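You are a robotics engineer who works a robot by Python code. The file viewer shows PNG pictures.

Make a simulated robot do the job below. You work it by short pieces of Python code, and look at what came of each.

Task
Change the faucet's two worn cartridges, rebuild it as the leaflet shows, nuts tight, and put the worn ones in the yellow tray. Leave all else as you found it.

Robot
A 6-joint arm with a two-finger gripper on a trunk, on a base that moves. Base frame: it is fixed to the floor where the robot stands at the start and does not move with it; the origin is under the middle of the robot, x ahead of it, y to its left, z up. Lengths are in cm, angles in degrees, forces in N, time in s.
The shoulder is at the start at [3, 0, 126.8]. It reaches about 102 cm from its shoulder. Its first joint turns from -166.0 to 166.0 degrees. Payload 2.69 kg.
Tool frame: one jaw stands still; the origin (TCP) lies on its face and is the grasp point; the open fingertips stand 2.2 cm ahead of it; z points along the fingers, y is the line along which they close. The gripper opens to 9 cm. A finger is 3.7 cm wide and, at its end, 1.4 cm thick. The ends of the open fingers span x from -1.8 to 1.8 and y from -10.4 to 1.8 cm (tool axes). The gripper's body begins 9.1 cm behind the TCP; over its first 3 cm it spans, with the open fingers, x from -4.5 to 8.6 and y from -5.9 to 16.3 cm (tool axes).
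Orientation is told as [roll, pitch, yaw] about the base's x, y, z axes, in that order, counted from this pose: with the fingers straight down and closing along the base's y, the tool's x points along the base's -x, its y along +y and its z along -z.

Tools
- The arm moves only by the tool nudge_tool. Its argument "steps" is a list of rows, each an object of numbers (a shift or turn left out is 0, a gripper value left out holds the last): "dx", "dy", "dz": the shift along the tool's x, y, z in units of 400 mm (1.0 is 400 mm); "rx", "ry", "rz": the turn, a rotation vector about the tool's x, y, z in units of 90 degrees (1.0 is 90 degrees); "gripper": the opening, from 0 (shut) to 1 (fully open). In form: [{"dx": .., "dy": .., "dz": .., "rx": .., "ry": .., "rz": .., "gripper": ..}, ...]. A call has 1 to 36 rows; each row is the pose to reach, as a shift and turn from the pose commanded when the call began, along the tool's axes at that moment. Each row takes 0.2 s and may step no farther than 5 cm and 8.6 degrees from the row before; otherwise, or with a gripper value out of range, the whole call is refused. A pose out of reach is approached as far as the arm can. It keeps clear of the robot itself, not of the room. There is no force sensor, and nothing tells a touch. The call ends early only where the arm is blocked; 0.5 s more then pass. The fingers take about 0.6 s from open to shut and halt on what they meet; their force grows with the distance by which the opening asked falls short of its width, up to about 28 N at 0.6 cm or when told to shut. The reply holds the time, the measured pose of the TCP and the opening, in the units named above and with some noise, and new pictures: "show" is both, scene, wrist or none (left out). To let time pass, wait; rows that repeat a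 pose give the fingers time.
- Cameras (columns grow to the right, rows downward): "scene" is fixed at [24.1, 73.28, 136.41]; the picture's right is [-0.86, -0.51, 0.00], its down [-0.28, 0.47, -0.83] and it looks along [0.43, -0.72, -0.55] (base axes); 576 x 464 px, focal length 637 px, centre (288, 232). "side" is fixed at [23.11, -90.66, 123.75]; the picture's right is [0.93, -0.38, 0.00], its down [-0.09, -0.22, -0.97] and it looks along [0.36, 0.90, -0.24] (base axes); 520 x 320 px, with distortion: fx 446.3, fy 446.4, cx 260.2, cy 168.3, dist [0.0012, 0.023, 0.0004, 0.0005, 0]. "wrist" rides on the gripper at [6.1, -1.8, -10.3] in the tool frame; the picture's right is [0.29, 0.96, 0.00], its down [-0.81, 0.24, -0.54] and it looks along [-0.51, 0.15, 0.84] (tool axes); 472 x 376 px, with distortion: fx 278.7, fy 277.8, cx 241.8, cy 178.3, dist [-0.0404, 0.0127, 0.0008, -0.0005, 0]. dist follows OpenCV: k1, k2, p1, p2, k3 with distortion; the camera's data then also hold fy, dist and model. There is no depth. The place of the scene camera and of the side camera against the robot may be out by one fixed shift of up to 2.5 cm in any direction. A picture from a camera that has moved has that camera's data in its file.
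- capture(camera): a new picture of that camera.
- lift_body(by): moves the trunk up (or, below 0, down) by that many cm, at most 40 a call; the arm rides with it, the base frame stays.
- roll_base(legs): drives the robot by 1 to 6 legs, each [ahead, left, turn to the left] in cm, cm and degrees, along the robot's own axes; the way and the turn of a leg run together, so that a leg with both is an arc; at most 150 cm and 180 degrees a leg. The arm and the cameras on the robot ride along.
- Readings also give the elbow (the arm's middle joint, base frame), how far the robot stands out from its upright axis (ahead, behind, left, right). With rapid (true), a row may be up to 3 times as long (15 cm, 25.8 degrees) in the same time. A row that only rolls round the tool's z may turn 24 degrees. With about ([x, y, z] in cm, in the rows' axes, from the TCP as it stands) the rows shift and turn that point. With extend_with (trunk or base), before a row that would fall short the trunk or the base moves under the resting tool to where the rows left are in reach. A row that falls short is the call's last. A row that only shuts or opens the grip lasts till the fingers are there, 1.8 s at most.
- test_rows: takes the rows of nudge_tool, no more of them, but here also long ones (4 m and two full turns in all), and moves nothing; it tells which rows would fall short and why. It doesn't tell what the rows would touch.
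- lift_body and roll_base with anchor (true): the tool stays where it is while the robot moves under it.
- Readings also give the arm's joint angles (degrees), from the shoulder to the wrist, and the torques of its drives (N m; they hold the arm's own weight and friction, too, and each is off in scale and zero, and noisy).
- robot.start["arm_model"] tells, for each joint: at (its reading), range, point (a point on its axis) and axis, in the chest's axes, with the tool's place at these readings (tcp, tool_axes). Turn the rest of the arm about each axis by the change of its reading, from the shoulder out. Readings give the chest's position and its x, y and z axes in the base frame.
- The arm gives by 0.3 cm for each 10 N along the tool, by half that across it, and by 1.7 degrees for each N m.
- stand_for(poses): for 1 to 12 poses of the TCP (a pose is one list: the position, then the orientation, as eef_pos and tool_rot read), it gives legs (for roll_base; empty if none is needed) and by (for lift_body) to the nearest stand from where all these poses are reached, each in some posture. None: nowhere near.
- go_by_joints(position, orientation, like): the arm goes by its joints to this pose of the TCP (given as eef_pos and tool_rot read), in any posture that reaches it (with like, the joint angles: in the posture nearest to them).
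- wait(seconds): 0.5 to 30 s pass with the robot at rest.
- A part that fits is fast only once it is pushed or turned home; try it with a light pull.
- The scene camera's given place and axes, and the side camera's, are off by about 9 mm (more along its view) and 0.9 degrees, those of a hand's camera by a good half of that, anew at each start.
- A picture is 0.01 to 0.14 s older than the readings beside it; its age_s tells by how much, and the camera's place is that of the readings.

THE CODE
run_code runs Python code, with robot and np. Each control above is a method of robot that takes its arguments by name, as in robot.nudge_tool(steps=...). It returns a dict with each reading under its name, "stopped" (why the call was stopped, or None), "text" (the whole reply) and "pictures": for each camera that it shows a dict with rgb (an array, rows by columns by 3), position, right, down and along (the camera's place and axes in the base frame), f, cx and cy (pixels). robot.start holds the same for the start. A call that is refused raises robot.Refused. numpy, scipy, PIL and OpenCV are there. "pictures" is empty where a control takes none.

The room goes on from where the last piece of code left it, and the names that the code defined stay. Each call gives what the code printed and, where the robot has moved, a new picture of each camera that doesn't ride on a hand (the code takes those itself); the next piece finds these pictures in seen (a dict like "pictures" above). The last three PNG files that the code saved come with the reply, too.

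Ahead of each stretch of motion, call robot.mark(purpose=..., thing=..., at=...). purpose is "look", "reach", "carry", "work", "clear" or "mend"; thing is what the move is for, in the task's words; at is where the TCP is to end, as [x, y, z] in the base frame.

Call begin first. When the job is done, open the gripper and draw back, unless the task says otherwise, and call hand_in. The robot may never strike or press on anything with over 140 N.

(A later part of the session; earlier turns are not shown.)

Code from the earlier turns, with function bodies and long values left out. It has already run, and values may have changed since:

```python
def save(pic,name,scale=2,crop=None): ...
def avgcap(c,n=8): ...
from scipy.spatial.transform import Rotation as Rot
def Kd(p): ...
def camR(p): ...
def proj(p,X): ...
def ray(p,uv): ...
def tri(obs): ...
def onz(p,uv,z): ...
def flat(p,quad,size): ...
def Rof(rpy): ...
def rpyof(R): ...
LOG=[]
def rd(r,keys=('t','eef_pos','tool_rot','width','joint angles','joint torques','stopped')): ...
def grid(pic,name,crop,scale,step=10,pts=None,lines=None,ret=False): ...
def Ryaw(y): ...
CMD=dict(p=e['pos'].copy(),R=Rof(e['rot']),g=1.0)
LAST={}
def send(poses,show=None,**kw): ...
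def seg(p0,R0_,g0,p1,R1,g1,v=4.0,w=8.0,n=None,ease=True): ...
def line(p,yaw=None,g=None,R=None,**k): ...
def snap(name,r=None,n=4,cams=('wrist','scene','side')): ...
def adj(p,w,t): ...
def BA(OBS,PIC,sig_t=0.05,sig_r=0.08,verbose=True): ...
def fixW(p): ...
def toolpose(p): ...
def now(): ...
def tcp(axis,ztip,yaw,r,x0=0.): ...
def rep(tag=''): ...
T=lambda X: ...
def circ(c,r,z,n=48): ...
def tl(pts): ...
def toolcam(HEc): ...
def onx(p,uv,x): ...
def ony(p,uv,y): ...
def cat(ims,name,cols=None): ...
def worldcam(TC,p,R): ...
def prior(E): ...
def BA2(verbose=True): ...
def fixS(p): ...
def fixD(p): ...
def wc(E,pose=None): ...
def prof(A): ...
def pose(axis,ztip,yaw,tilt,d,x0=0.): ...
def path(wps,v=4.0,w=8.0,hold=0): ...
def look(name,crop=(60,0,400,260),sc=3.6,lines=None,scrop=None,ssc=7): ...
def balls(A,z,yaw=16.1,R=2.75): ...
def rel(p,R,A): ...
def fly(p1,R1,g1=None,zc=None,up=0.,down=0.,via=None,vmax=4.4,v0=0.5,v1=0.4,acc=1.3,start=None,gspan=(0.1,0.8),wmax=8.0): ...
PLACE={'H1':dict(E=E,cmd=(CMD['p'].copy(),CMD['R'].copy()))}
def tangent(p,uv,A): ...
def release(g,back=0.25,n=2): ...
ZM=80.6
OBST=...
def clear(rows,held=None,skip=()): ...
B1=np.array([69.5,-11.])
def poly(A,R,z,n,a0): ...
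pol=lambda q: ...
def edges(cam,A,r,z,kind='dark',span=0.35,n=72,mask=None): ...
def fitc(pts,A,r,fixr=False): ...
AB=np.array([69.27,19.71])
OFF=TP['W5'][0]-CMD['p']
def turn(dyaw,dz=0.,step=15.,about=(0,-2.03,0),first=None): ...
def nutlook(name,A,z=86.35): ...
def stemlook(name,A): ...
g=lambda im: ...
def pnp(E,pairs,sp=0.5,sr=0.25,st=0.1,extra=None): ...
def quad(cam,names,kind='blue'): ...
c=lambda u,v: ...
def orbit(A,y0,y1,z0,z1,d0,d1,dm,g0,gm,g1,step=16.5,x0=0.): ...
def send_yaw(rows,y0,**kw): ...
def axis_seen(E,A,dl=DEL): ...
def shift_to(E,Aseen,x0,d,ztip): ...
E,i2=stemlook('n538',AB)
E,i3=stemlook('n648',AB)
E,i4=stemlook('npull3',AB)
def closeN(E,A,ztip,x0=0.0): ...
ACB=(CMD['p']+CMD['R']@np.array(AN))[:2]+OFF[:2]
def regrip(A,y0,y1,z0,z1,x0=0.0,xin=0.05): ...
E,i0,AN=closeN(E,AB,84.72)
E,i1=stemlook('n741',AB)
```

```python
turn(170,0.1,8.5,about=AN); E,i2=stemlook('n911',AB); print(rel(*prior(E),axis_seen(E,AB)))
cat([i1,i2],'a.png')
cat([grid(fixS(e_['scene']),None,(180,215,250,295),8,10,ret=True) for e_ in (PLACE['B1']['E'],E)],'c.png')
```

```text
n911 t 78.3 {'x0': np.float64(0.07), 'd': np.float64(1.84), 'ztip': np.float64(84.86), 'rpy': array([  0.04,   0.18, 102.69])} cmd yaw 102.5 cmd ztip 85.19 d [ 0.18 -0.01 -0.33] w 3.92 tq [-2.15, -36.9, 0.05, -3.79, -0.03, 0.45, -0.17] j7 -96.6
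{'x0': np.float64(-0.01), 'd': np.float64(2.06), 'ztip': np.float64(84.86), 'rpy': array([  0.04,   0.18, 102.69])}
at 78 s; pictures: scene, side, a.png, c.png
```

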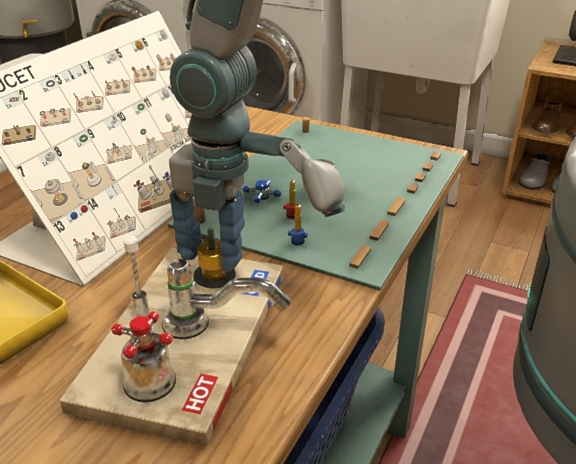

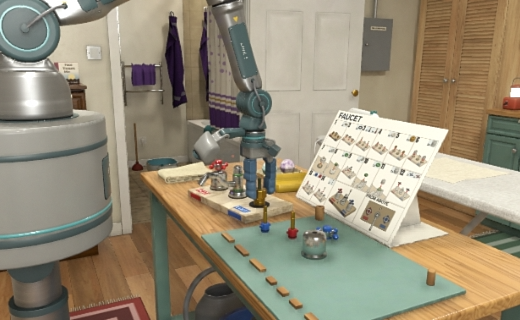

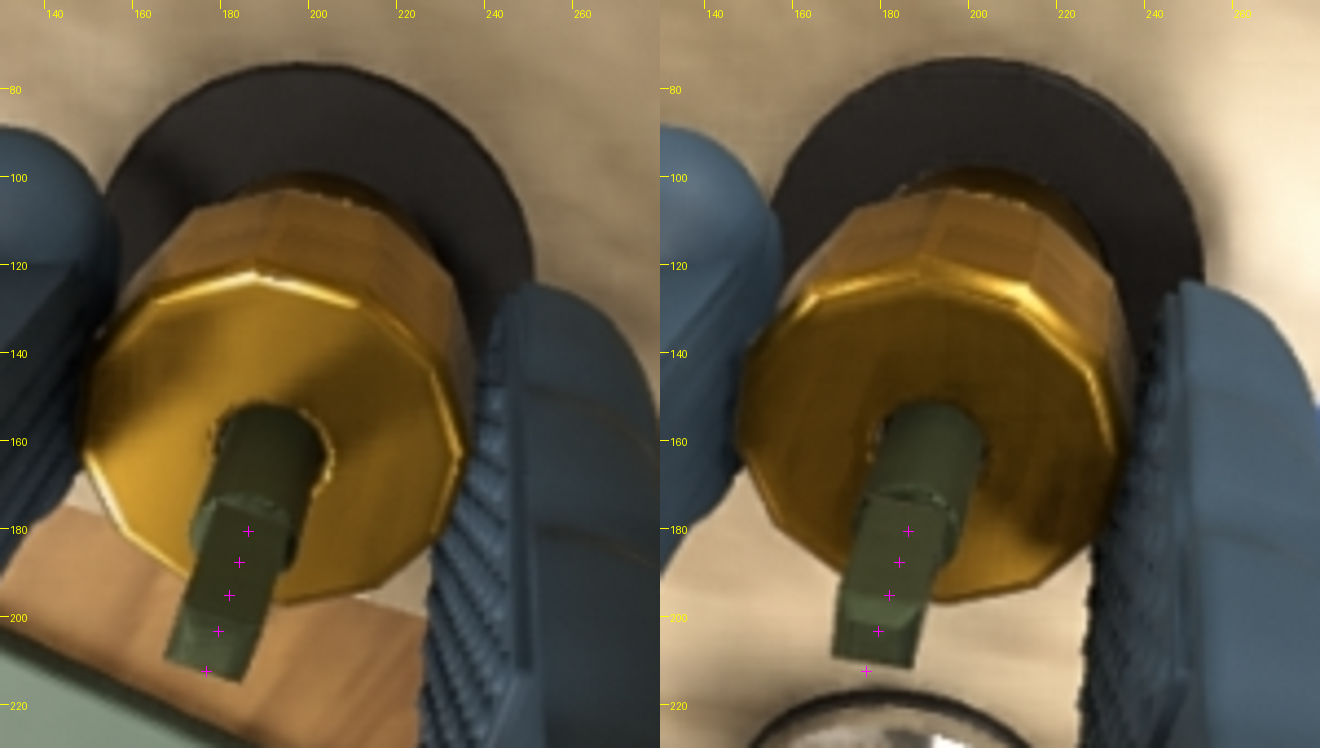

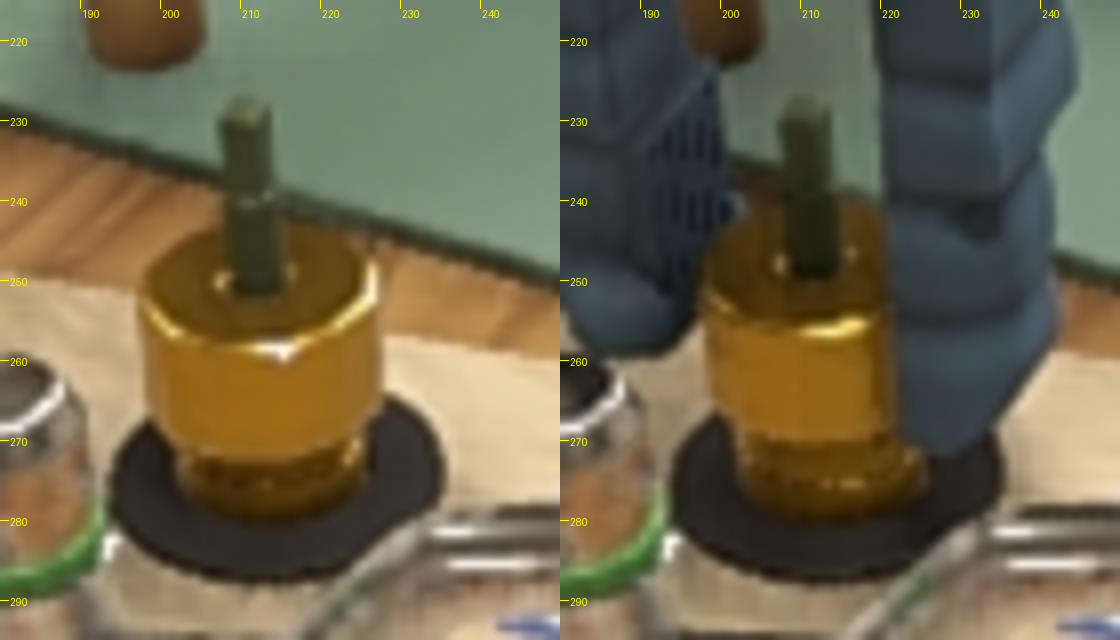

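```python
turn(67,0.03,8.5,about=AN); E,i3=stemlook('n978',AB); print(rel(*prior(E),axis_seen(E,AB)))
send(seg(CMD['p'],CMD['R'],CMD['g'],CMD['p']+[0.08,0.0,0.25],CMD['R'],CMD['g'],n=2,ease=False))
E,i4=stemlook('npull4',AB)
cat([i2,i3,i4],'a.png')
cat([grid(fixS(e_['scene']),None,(180,215,250,295),8,10,ret=True) for e_ in (PLACE['B1']['E'],E)],'c.png')
```

```text
n978 t 80.2 {'x0': np.float64(-0.13), 'd': np.float64(1.86), 'ztip': np.float64(84.9), 'rpy': array([  0.07,  -0.16, 169.75])} cmd yaw 169.5 cmd ztip 85.22 d [ 0.14  0.03 -0.32] w 3.92 tq [-0.15, -36.15, -0.74, -4.38, -0.22, 0.57, -0.27] j7 -166.0
{'x0': np.float64(-0.01), 'd': np.float64(2.03), 'ztip': np.float64(84.9), 'rpy': array([  0.07,  -0.16, 169.75])}
npull4 t 80.7 {'x0': np.float64(-0.13), 'd': np.float64(1.86), 'ztip': np.float64(84.9), 'rpy': array([  0.13,  -0.18, 169.77])} cmd yaw 169.5 cmd ztip 85.47 d [ 0.07  0.04 -0.57] w 3.92 tq [-0.58, -43.8, -0.05, -6.2, -0.17, 0.25, -0.24] j7 -165.8
at 81 s; pictures: scene, side, a.png, c.png
```

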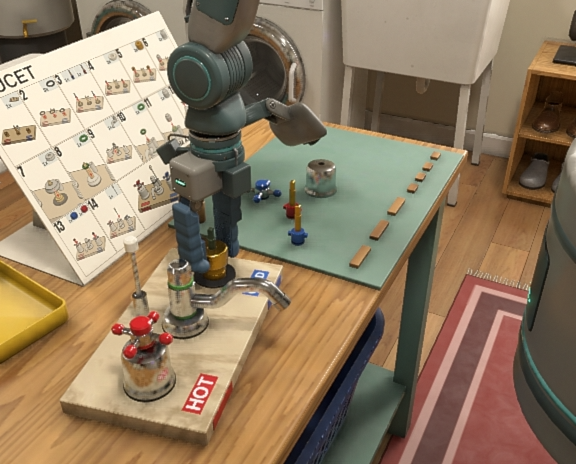

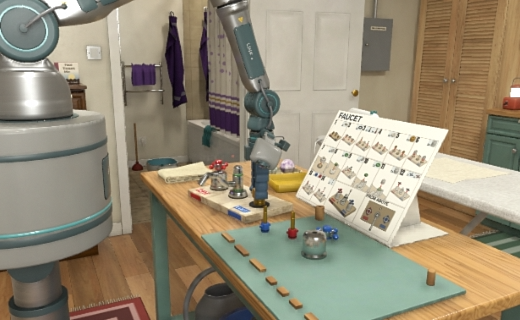

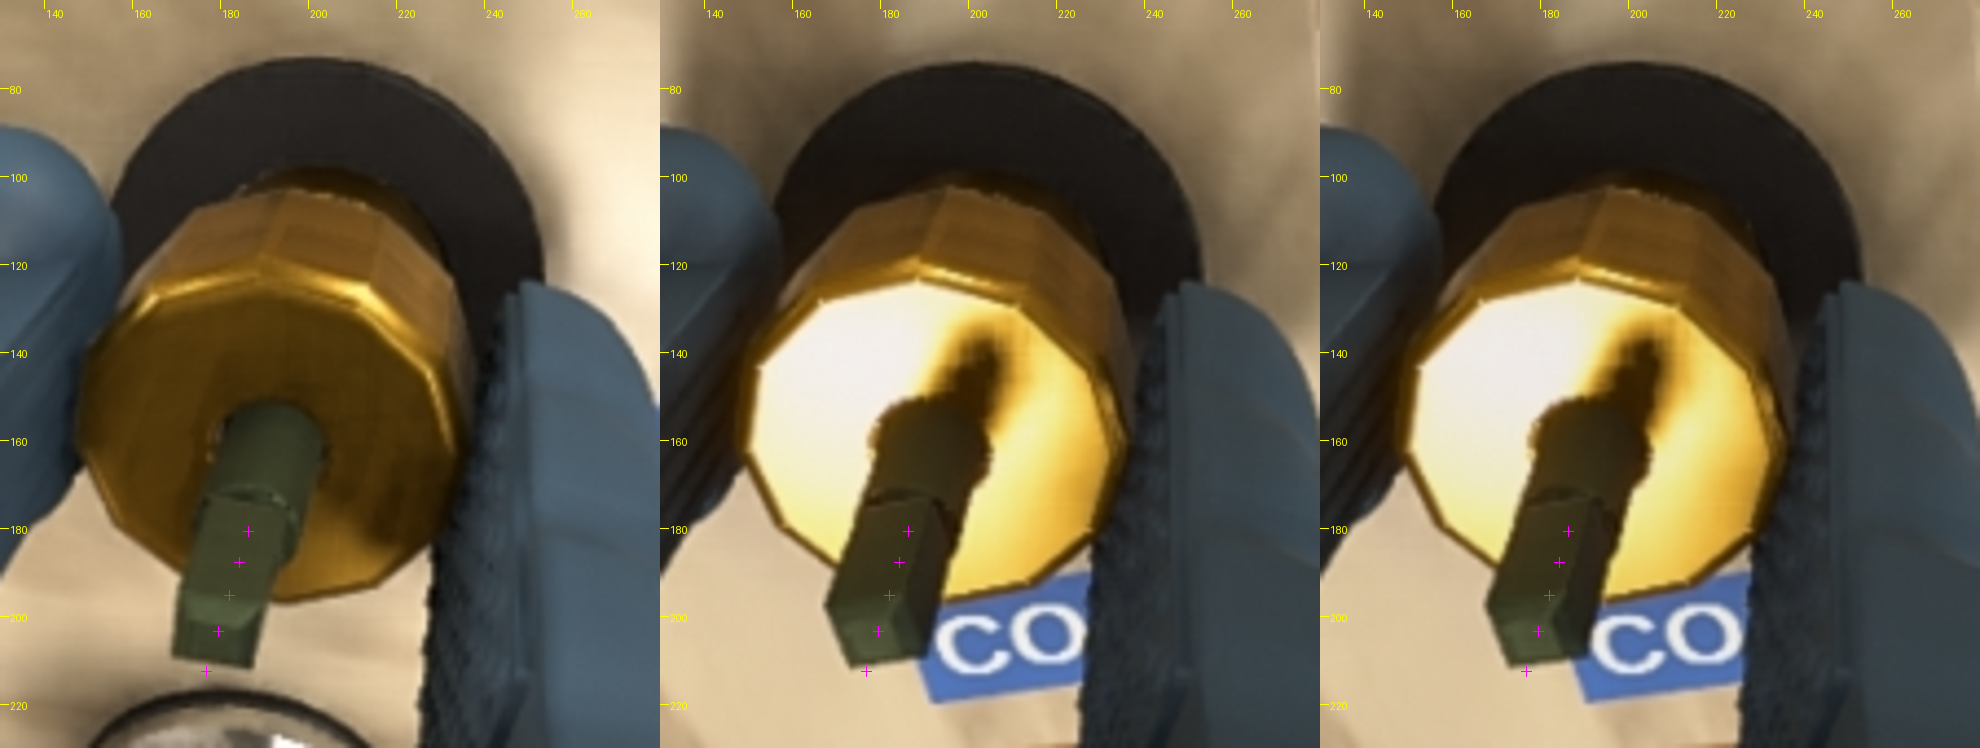

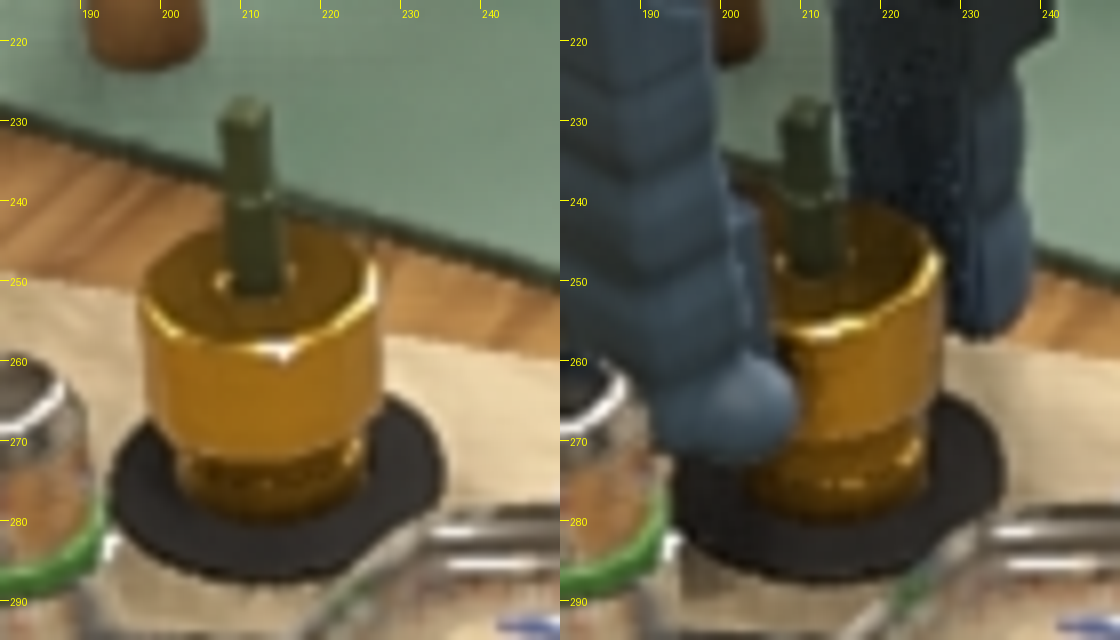

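```python
ACB=(CMD['p']+CMD['R']@np.array(AN))[:2]+OFF[:2]; print(ACB)
regrip(ACB,169.5,-160.5,84.95,84.85,xin=AN[0])
E=snap('regrip3'); E,i0,AN=closeN(E,AB,84.85)
turn(127,0.38,8.5,about=AN); E,i1=stemlook('n1105',AB); print(rel(*prior(E),axis_seen(E,AB)))
cat([i0,i1],'a.png')
cat([grid(fixS(e_['scene']),None,(180,215,250,295),8,10,ret=True) for e_ in (PLACE['B1']['E'],E)],'c.png')
```

```text
[69.36 19.85]
seen {'x0': np.float64(-0.0), 'd': np.float64(2.43), 'ztip': np.float64(84.75), 'rpy': array([   0.15,   -0.06, -160.62])} [-0.13  0.36  0.1 ]
grip t 88.1 {'x0': np.float64(-0.12), 'd': np.float64(1.98), 'ztip': np.float64(84.76), 'rpy': array([   0.2 ,   -0.11, -160.53])} cmd yaw -160.5 cmd ztip 84.95 d [ 0.03 -0.09 -0.19] w 3.92 tq [0.55, -35.37, 0.04, -5.39, -0.12, -0.5, -0.32] j7 164.8
{'x0': np.float64(-0.04), 'd': np.float64(2.04), 'ztip': np.float64(84.76), 'rpy': array([   0.2 ,   -0.11, -160.53])}
n1105 t 91.5 {'x0': np.float64(0.04), 'd': np.float64(2.04), 'ztip': np.float64(84.95), 'rpy': array([  0.07,  -0.48, -33.  ])} cmd yaw -33.5 cmd ztip 85.33 d [ 0.01 -0.24 -0.38] w 3.92 tq [-4.25, -39.52, -0.42, -4.3, 0.5, 0.33, -0.08] j7 41.7
{'x0': np.float64(-0.08), 'd': np.float64(2.06), 'ztip': np.float64(84.95), 'rpy': array([  0.07,  -0.48, -33.  ])}
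at 91 s; pictures: scene, side, a.png, c.png
```

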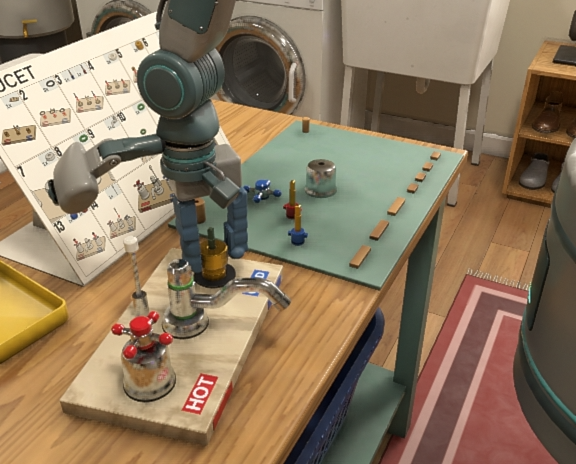

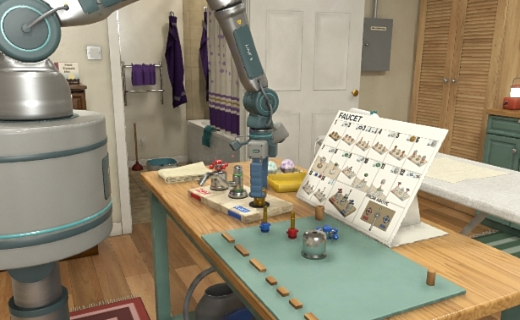

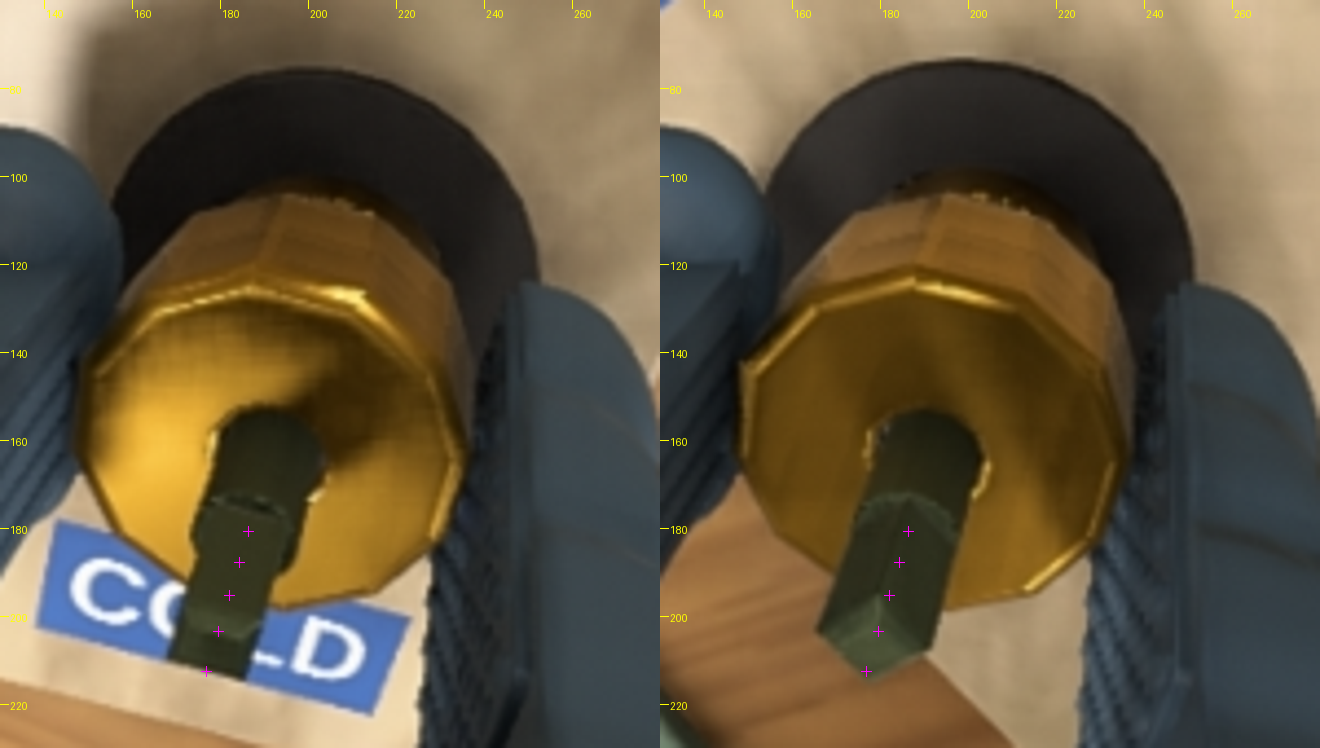

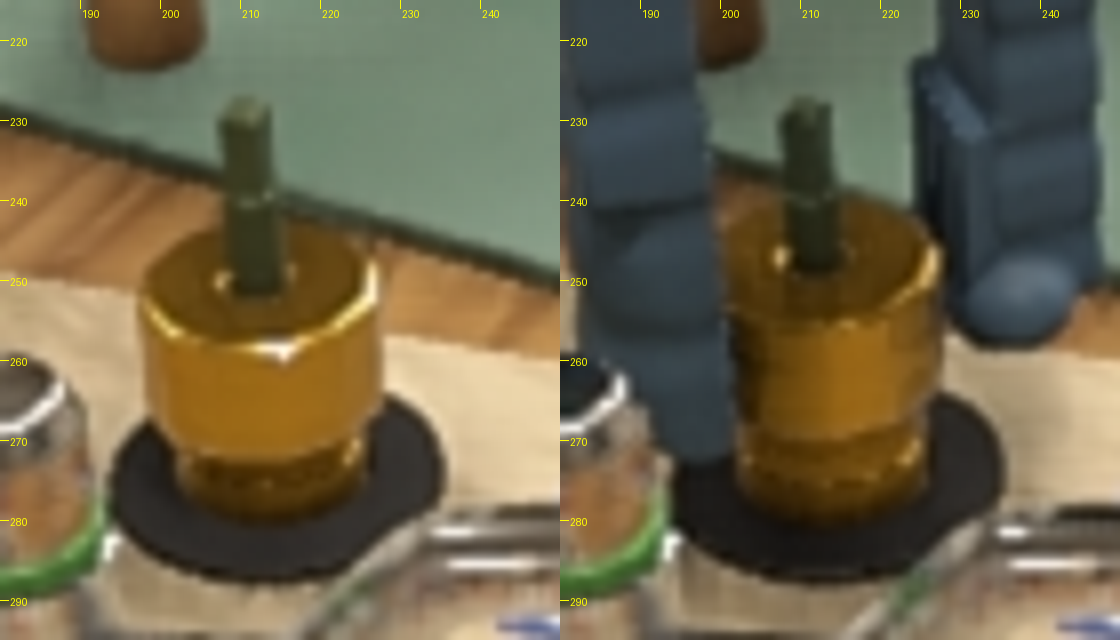

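```python
def turn(dyaw,dz=0.,step=8.5,about=(0,-1.96,0),dxy=(0,0)):
    n=int(np.ceil(abs(dyaw)/step)); r=None; a=np.array(about,float)
    parts=[n] if n<=36 else [n//2,n-n//2]
    for m in parts:
        dy_=dyaw*m/n; dv=np.r_[dxy,dz]*m/n; dt=CMD['R'].T@dv; fr=np.arange(1,m+1)/m
        rows=[dict(dx=float(dt[0]*min(1,3*f)/40),dy=float(dt[1]*min(1,3*f)/40),dz=float(dt[2]*f/40),rz=float(-dy_*f/90),gripper=float(CMD['g'])) for f in fr]
        r=robot.nudge_tool(steps=rows,about=list(map(float,about))); LAST['r']=r
        c=CMD['p']+CMD['R']@a+dv; R=CMD['R']@Rot.from_euler('z',-dy_,degrees=True).as_matrix(); CMD.update(p=c-R@a,R=R)
        if r['stopped']: print('STOPPED',r['text']); break
    return r
AN=(0.0,-1.96,0)
turn(203,0.08,8.5,about=AN,dxy=(0.06,-0.17)); E,i2=stemlook('n1308',AB); print(rel(*prior(E),axis_seen(E,AB)))
cat([i1,i2],'a.png')
cat([grid(fixS(e_['scene']),None,(180,215,250,295),8,10,ret=True) for e_ in (PLACE['B1']['E'],E)],'c.png')
```

```text
n1308 t 96.6 {'x0': np.float64(-0.12), 'd': np.float64(1.83), 'ztip': np.float64(85.0), 'rpy': array([  0.11,  -0.08, 169.55])} cmd yaw 169.5 cmd ztip 85.41 d [ 0.04 -0.01 -0.41] w 3.88 tq [-2.15, -40.05, 0.3, -6.89, 0.02, -0.03, -0.2] j7 -165.2
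{'x0': np.float64(-0.07), 'd': np.float64(2.04), 'ztip': np.float64(85.0), 'rpy': array([  0.11,  -0.08, 169.55])}
at 97 s; pictures: scene, side, a.png, c.png
```

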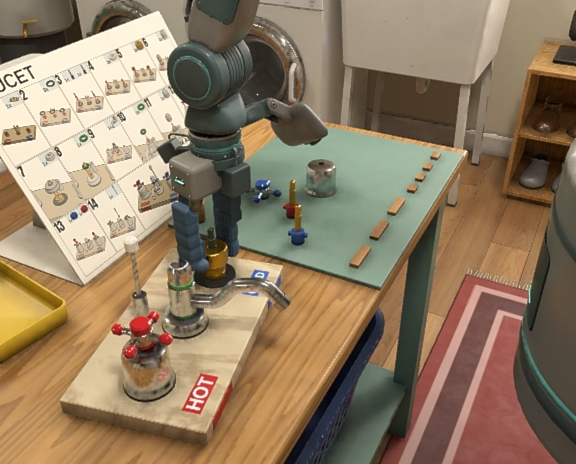

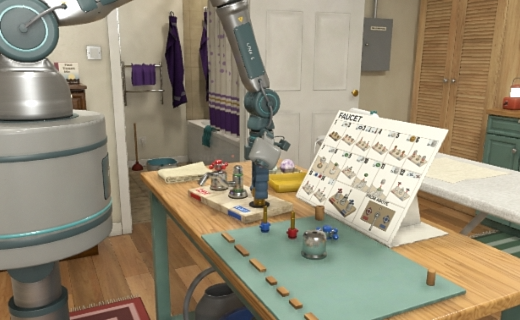

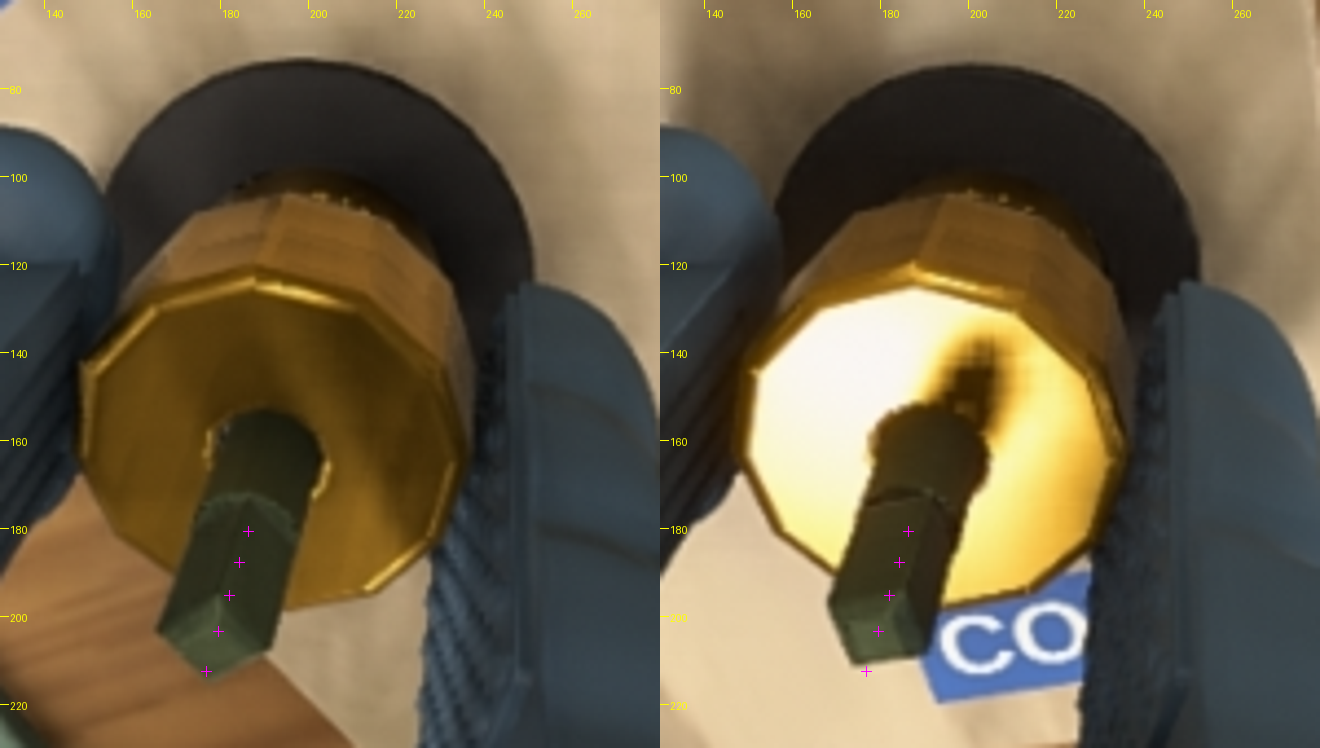

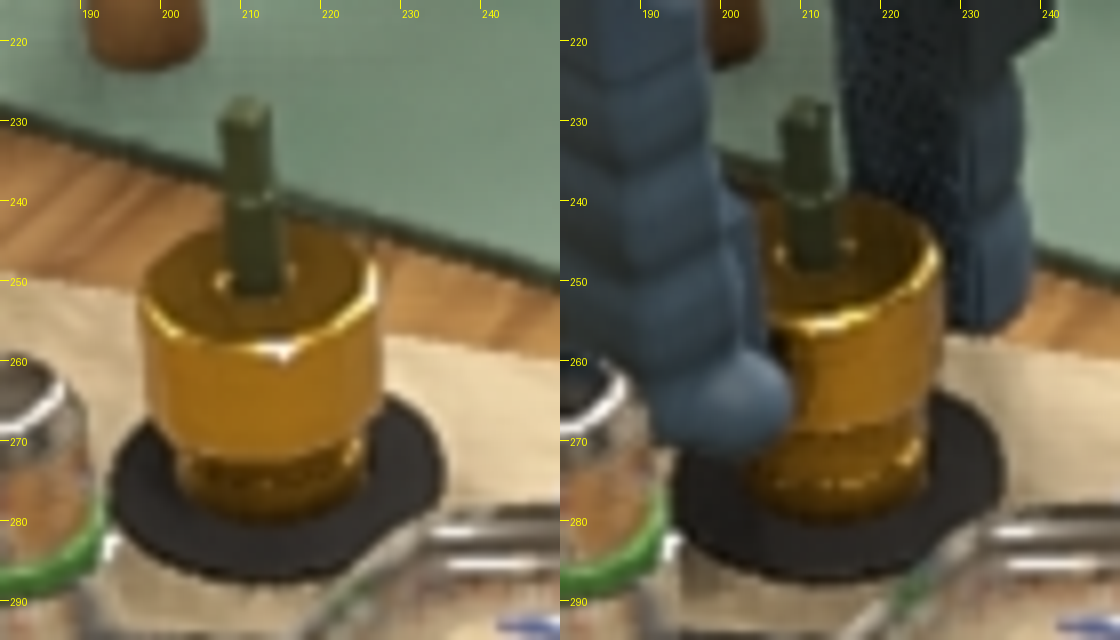

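```python
def regrip(A,y0,y1,z0,z1,x0=0.0,xin=0.0):
    p,R=pose(A,z0,y0,0,1.96,xin); pb,_=pose(A,z0,y0,0,2.6,x0)
    send([(p-OFF,R,CMD['g']),(p-OFF,R,5.0/9),(pb-OFF,R,5.4/9)])
    send_yaw(orbit(A,y0,y1,z0,z1,2.6,2.25,2.6,5.4,5.4,4.7,x0=x0),y0,rapid=True)
def closeN(E,A,ztip,x0=-0.03):
    A_=axis_seen(E,A); dv=shift_to(E,A_,x0,2.05,ztip); dv[2]=np.clip(dv[2],-0.3,0.3)*0.5; print('seen',rel(*prior(E),A_),dv); p1=CMD['p']+dv
    send([(CMD['p']+dv*0.7,CMD['R'],4.4/9),(p1,CMD['R'],4.2/9),(p1,CMD['R'],2.8/9)])
    E,im=stemlook('grip',A); r_=rel(*prior(E),axis_seen(E,A)); print(r_); return E,im,(float(r_['x0'])+0.06,-1.96,0)
ACB=(CMD['p']+CMD['R']@np.array(AN))[:2]+OFF[:2]+[0,-0.05]; print(ACB)
regrip(ACB,169.5,-160.5,85.07,85.05,xin=AN[0])
E=snap('regrip4'); E,i0,AN=closeN(E,AB,85.0)
turn(153,0.38,8.5,about=AN); E,i1=stemlook('n1461',AB); print(rel(*prior(E),axis_seen(E,AB)))
cat([i0,i1],'a.png')
cat([grid(fixS(e_['scene']),None,(180,215,250,295),8,10,ret=True) for e_ in (PLACE['B1']['E'],E)],'c.png')
```

```text
[69.37 19.79]
seen {'x0': np.float64(0.02), 'd': np.float64(2.29), 'ztip': np.float64(84.79), 'rpy': array([   0.17,    0.3 , -160.85])} [-0.03  0.24  0.1 ]
grip t 103.9 {'x0': np.float64(-0.18), 'd': np.float64(1.93), 'ztip': np.float64(85.07), 'rpy': array([   0.17,    0.11, -160.45])} cmd yaw -160.5 cmd ztip 85.15 d [-0.01  0.05 -0.09] w 3.92 tq [-1.13, -34.49, 0.4, -5.97, 0.01, -0.37, -0.26] j7 164.7
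{'x0': np.float64(-0.11), 'd': np.float64(2.04), 'ztip': np.float64(85.07), 'rpy': array([   0.17,    0.11, -160.45])}
n1461 t 108.0 {'x0': np.float64(0.14), 'd': np.float64(1.99), 'ztip': np.float64(85.54), 'rpy': array([-0.09, -0.26, -7.15])} cmd yaw -7.5 cmd ztip 85.53 d [ 0.05 -0.01  0.  ] w 3.91 tq [-0.67, -34.78, -0.74, -6.2, -0.16, -0.39, -0.16] j7 15.6
{'x0': np.float64(0.06), 'd': np.float64(1.99), 'ztip': np.float64(85.54), 'rpy': array([-0.09, -0.26, -7.15])}
at 108 s; pictures: scene, side, a.png, c.png
```

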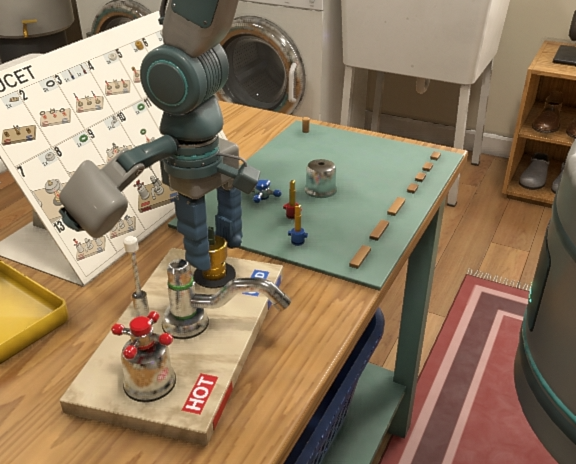

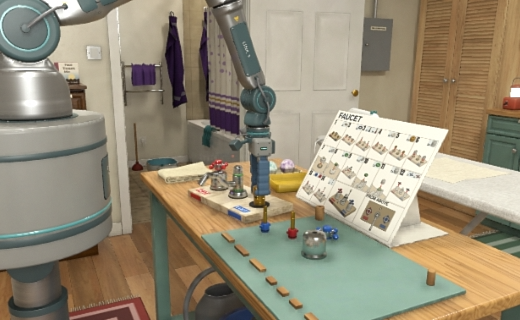

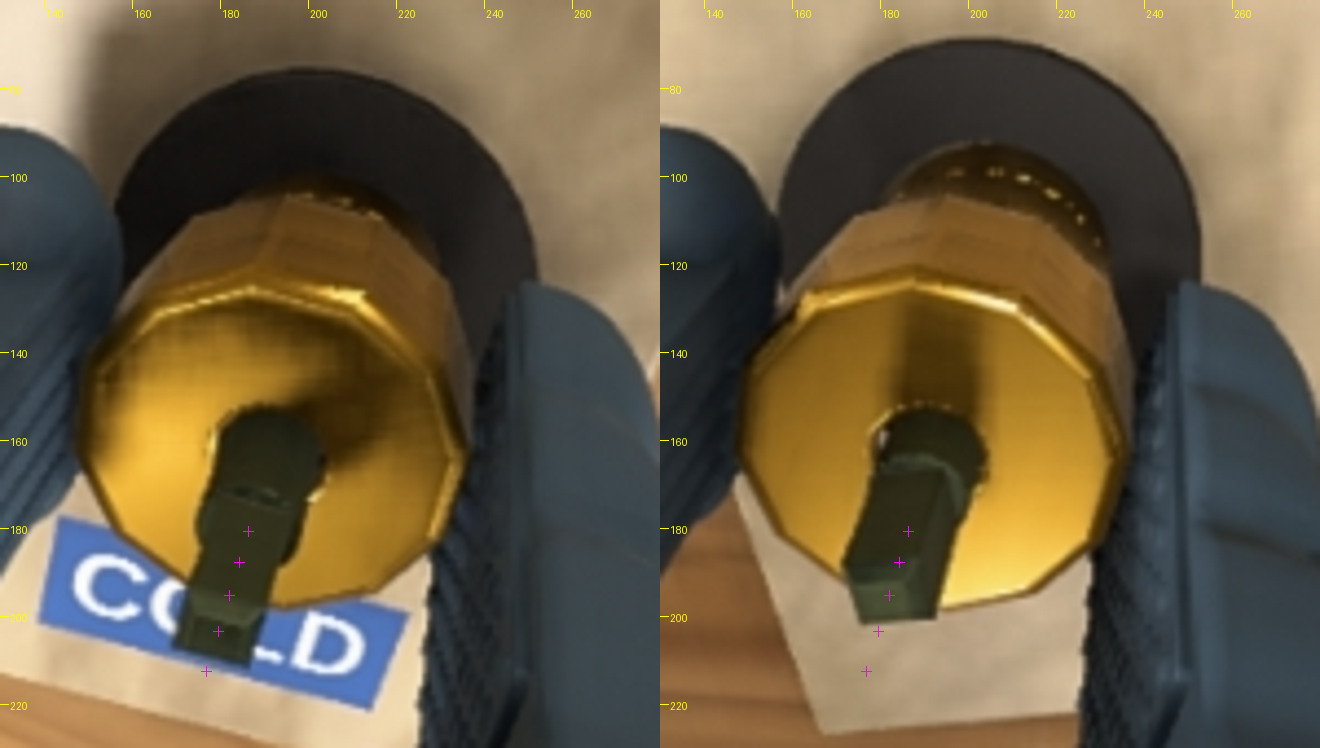

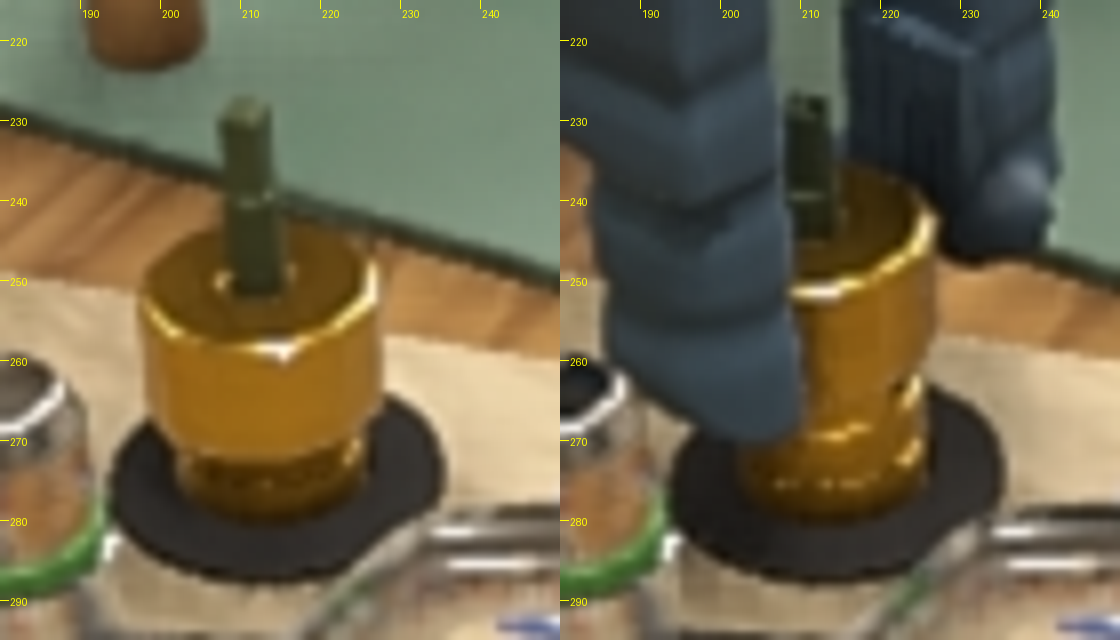

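```python
GNfree=E; NUTG=LOG[-2]
OBST['B1']=(*B1,2.8,85.9)
N1=np.array([61.5,-5.5]);N2=np.array([62.,-15.])
pp,RR=pose(N1,ZM+0.23-0.08,-7.5,0,1.96)
rows=seg(CMD['p'],CMD['R'],CMD['g'],CMD['p']+[-0.08,0,1.2],CMD['R'],CMD['g'],n=2,ease=False)
rows+=fly(pp,RR,zc=95.5,up=4.2,down=3.0,v0=1.0,start=rows[-1],via=[(62.5,8,95.5)])
if clear(rows,((0,-2,2.45),2.1),skip=('stemC',))>0.8:
    robot.mark(purpose='carry',thing='cold nut',at=list(pp)); send(rows)
    E=look('N1down',lines=[circ(N1,2.05,ZM)],crop=(60,0,400,260)); print(rel(*prior(E),N1))
    PLACE['N1']=dict(E=E,cmd=(CMD['p'].copy(),CMD['R'].copy()))
    grid(fixS(avgcap('scene',8)),'c.png',(185,218,245,292),16,10)
```

```text
rows 17 gaps {}
N1down t 112.5 tool [61.72 -3.65 83.05] [-0.05 -0.13 -7.43] cmd+off [61.76 -3.56 82.95] [ 0.   0.  -7.5] d [-0.03 -0.09  0.1 ] w 3.91 tq [-0.66, -33.71, -0.62, -4.12, -0.08, -0.47, -0.17]
{'x0': np.float64(-0.01), 'd': np.float64(1.86), 'ztip': np.float64(80.85), 'rpy': array([-0.05, -0.13, -7.43])}
at 112 s; pictures: scene, side, a.png, b.png, c.png
```

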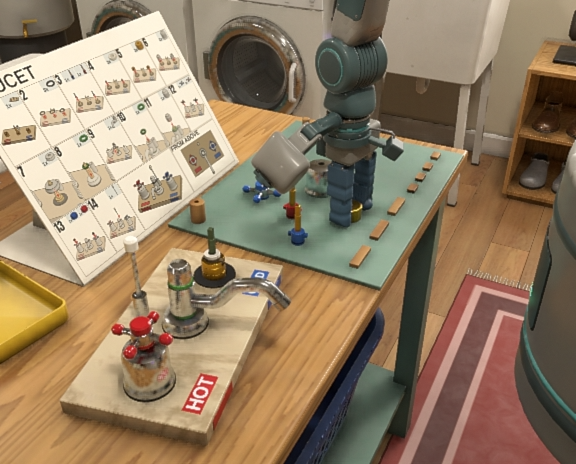

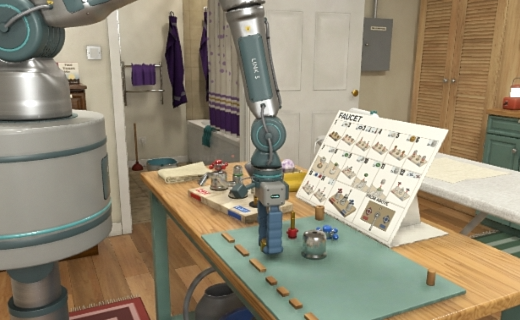

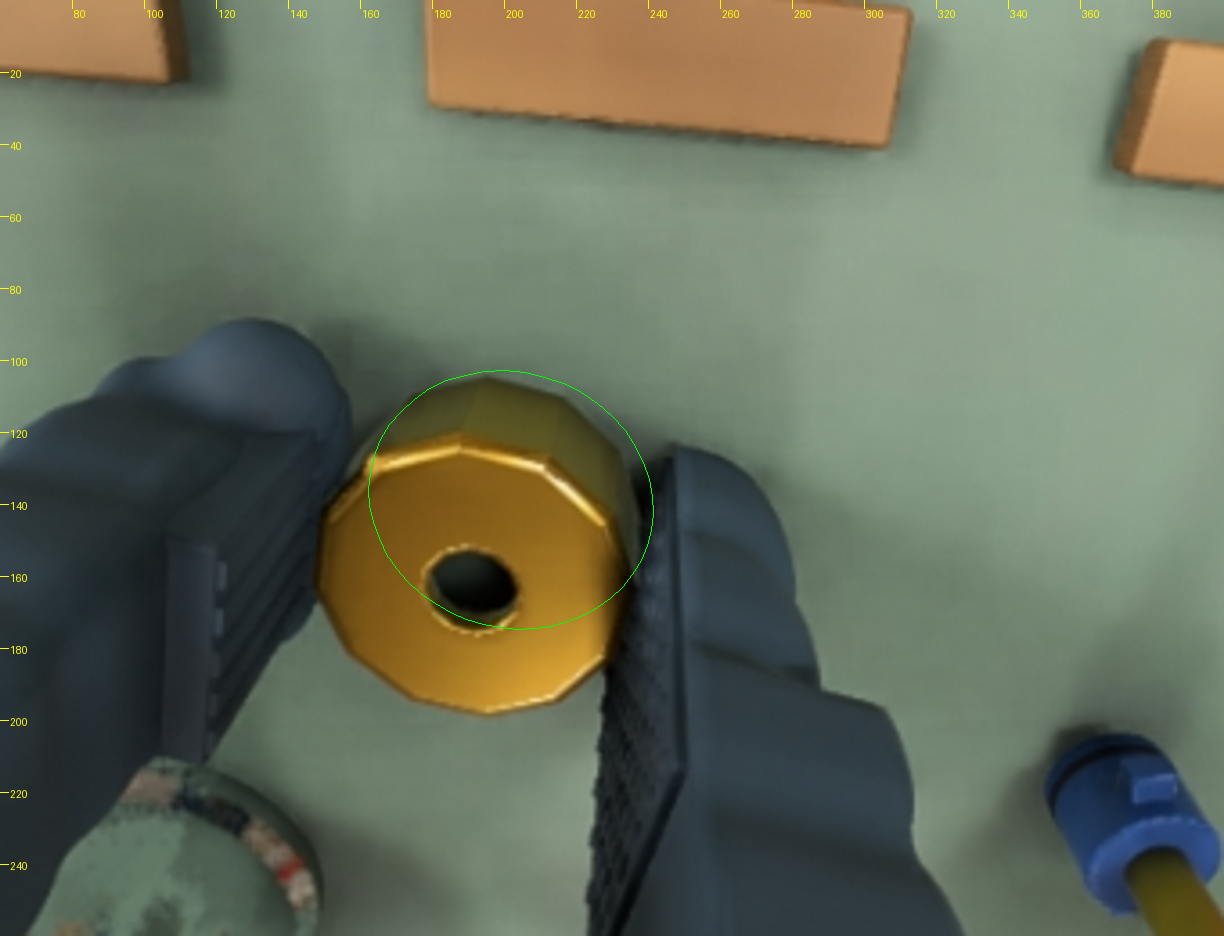

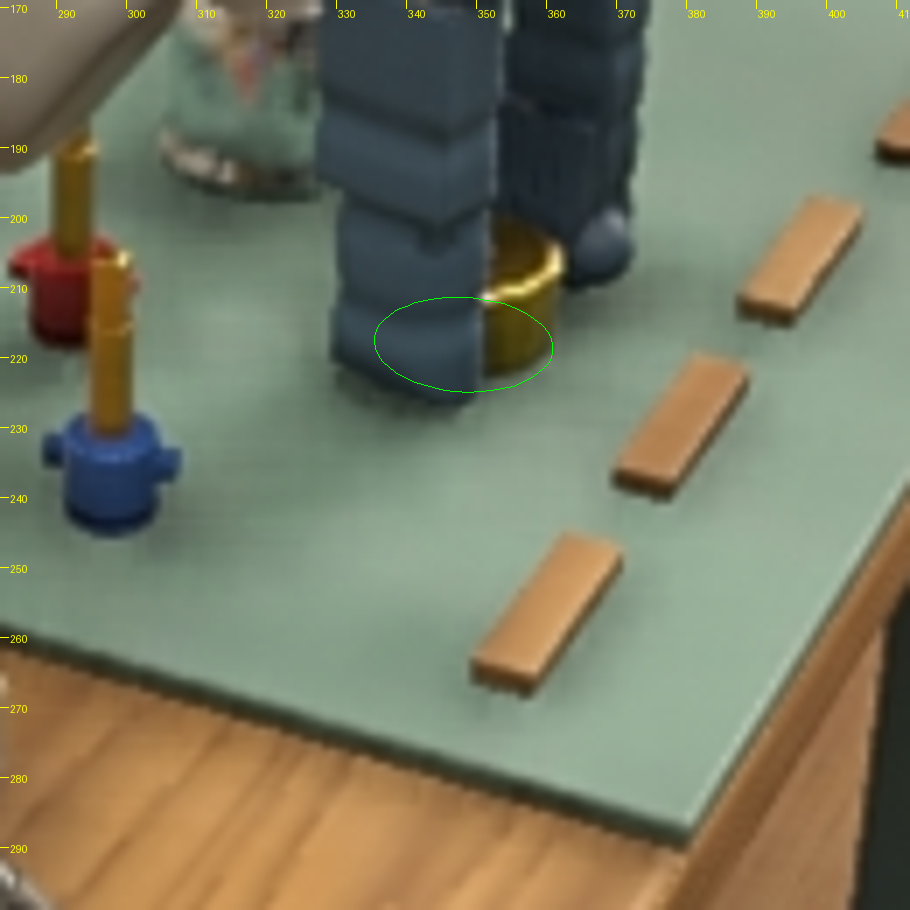

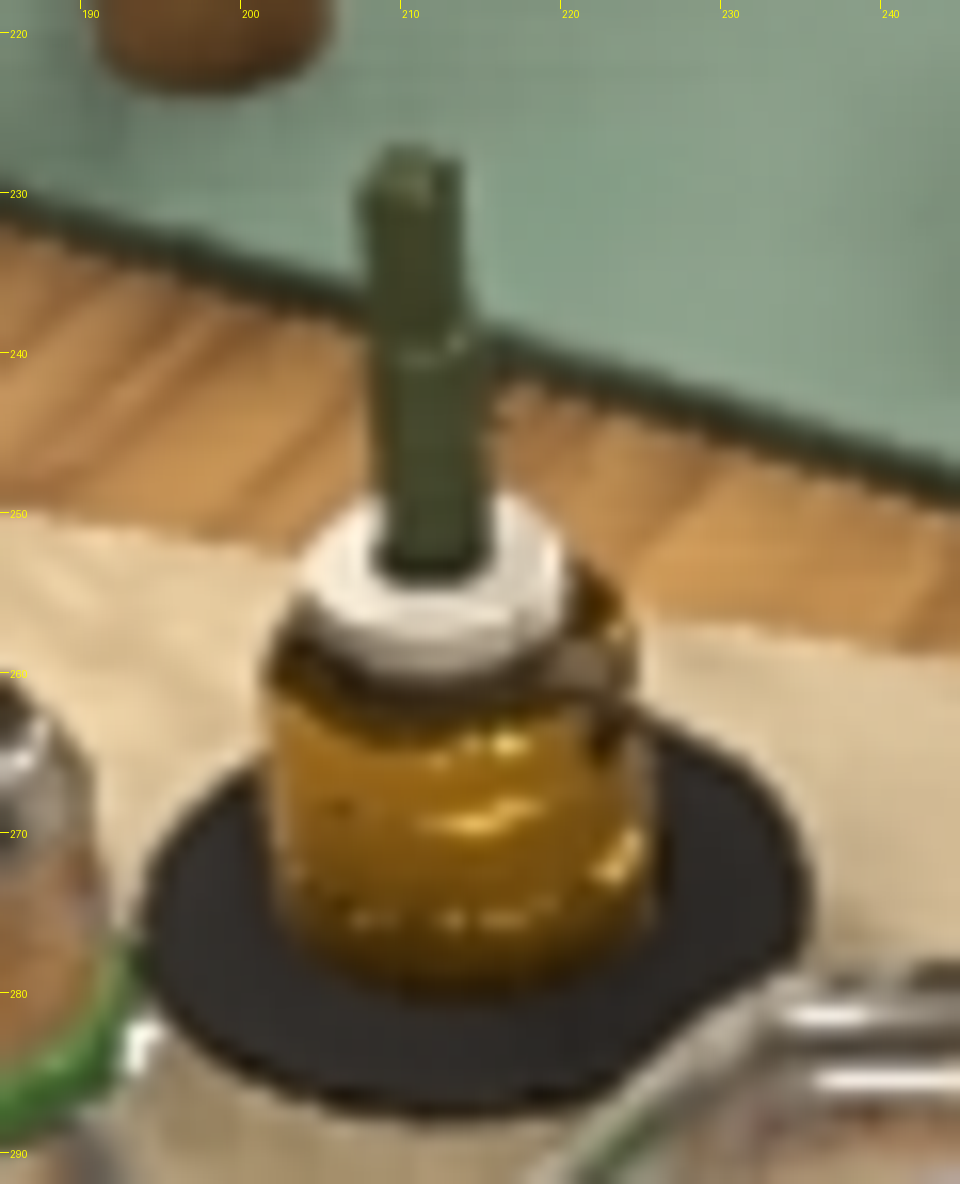

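```python
send([(CMD['p']-[0,0,0.2],CMD['R'],CMD['g'])])
E=snap('N1down2'); print(rel(*prior(E),N1),E['tq']); PLACE['N1']=dict(E=E,cmd=(CMD['p'].copy(),CMD['R'].copy()))
s=fixS(avgcap('scene',12)); dd=fixD(avgcap('side',12)); SV=s
Ls=[circ(AB,1.13,86.05),circ(AB,1.13,85.6),circ(AB,1.6,85.0),circ(AB,0.5,88.3),circ(AB,2.92,82.4)]
cat([grid(s,None,(195,235,235,285),16,10,lines=[proj(s,L) for L in Ls],ret=True),grid(s,None,(195,235,235,285),16,10,ret=True)],'a.png')
cat([grid(dd,None,(248,172,272,210),22,10,lines=[proj(dd,L) for L in Ls],ret=True),grid(dd,None,(248,172,272,210),22,10,ret=True)],'b.png')
save(E['wrist'],'c.png',3)
```

```text
{'x0': np.float64(0.02), 'd': np.float64(1.77), 'ztip': np.float64(80.85), 'rpy': array([-0.09, -0.14, -7.43])} [-0.98, -30.25, -0.43, -4.29, 0.02, -0.45, -0.21]
at 113 s; pictures: scene, side, a.png, b.png, c.png
```

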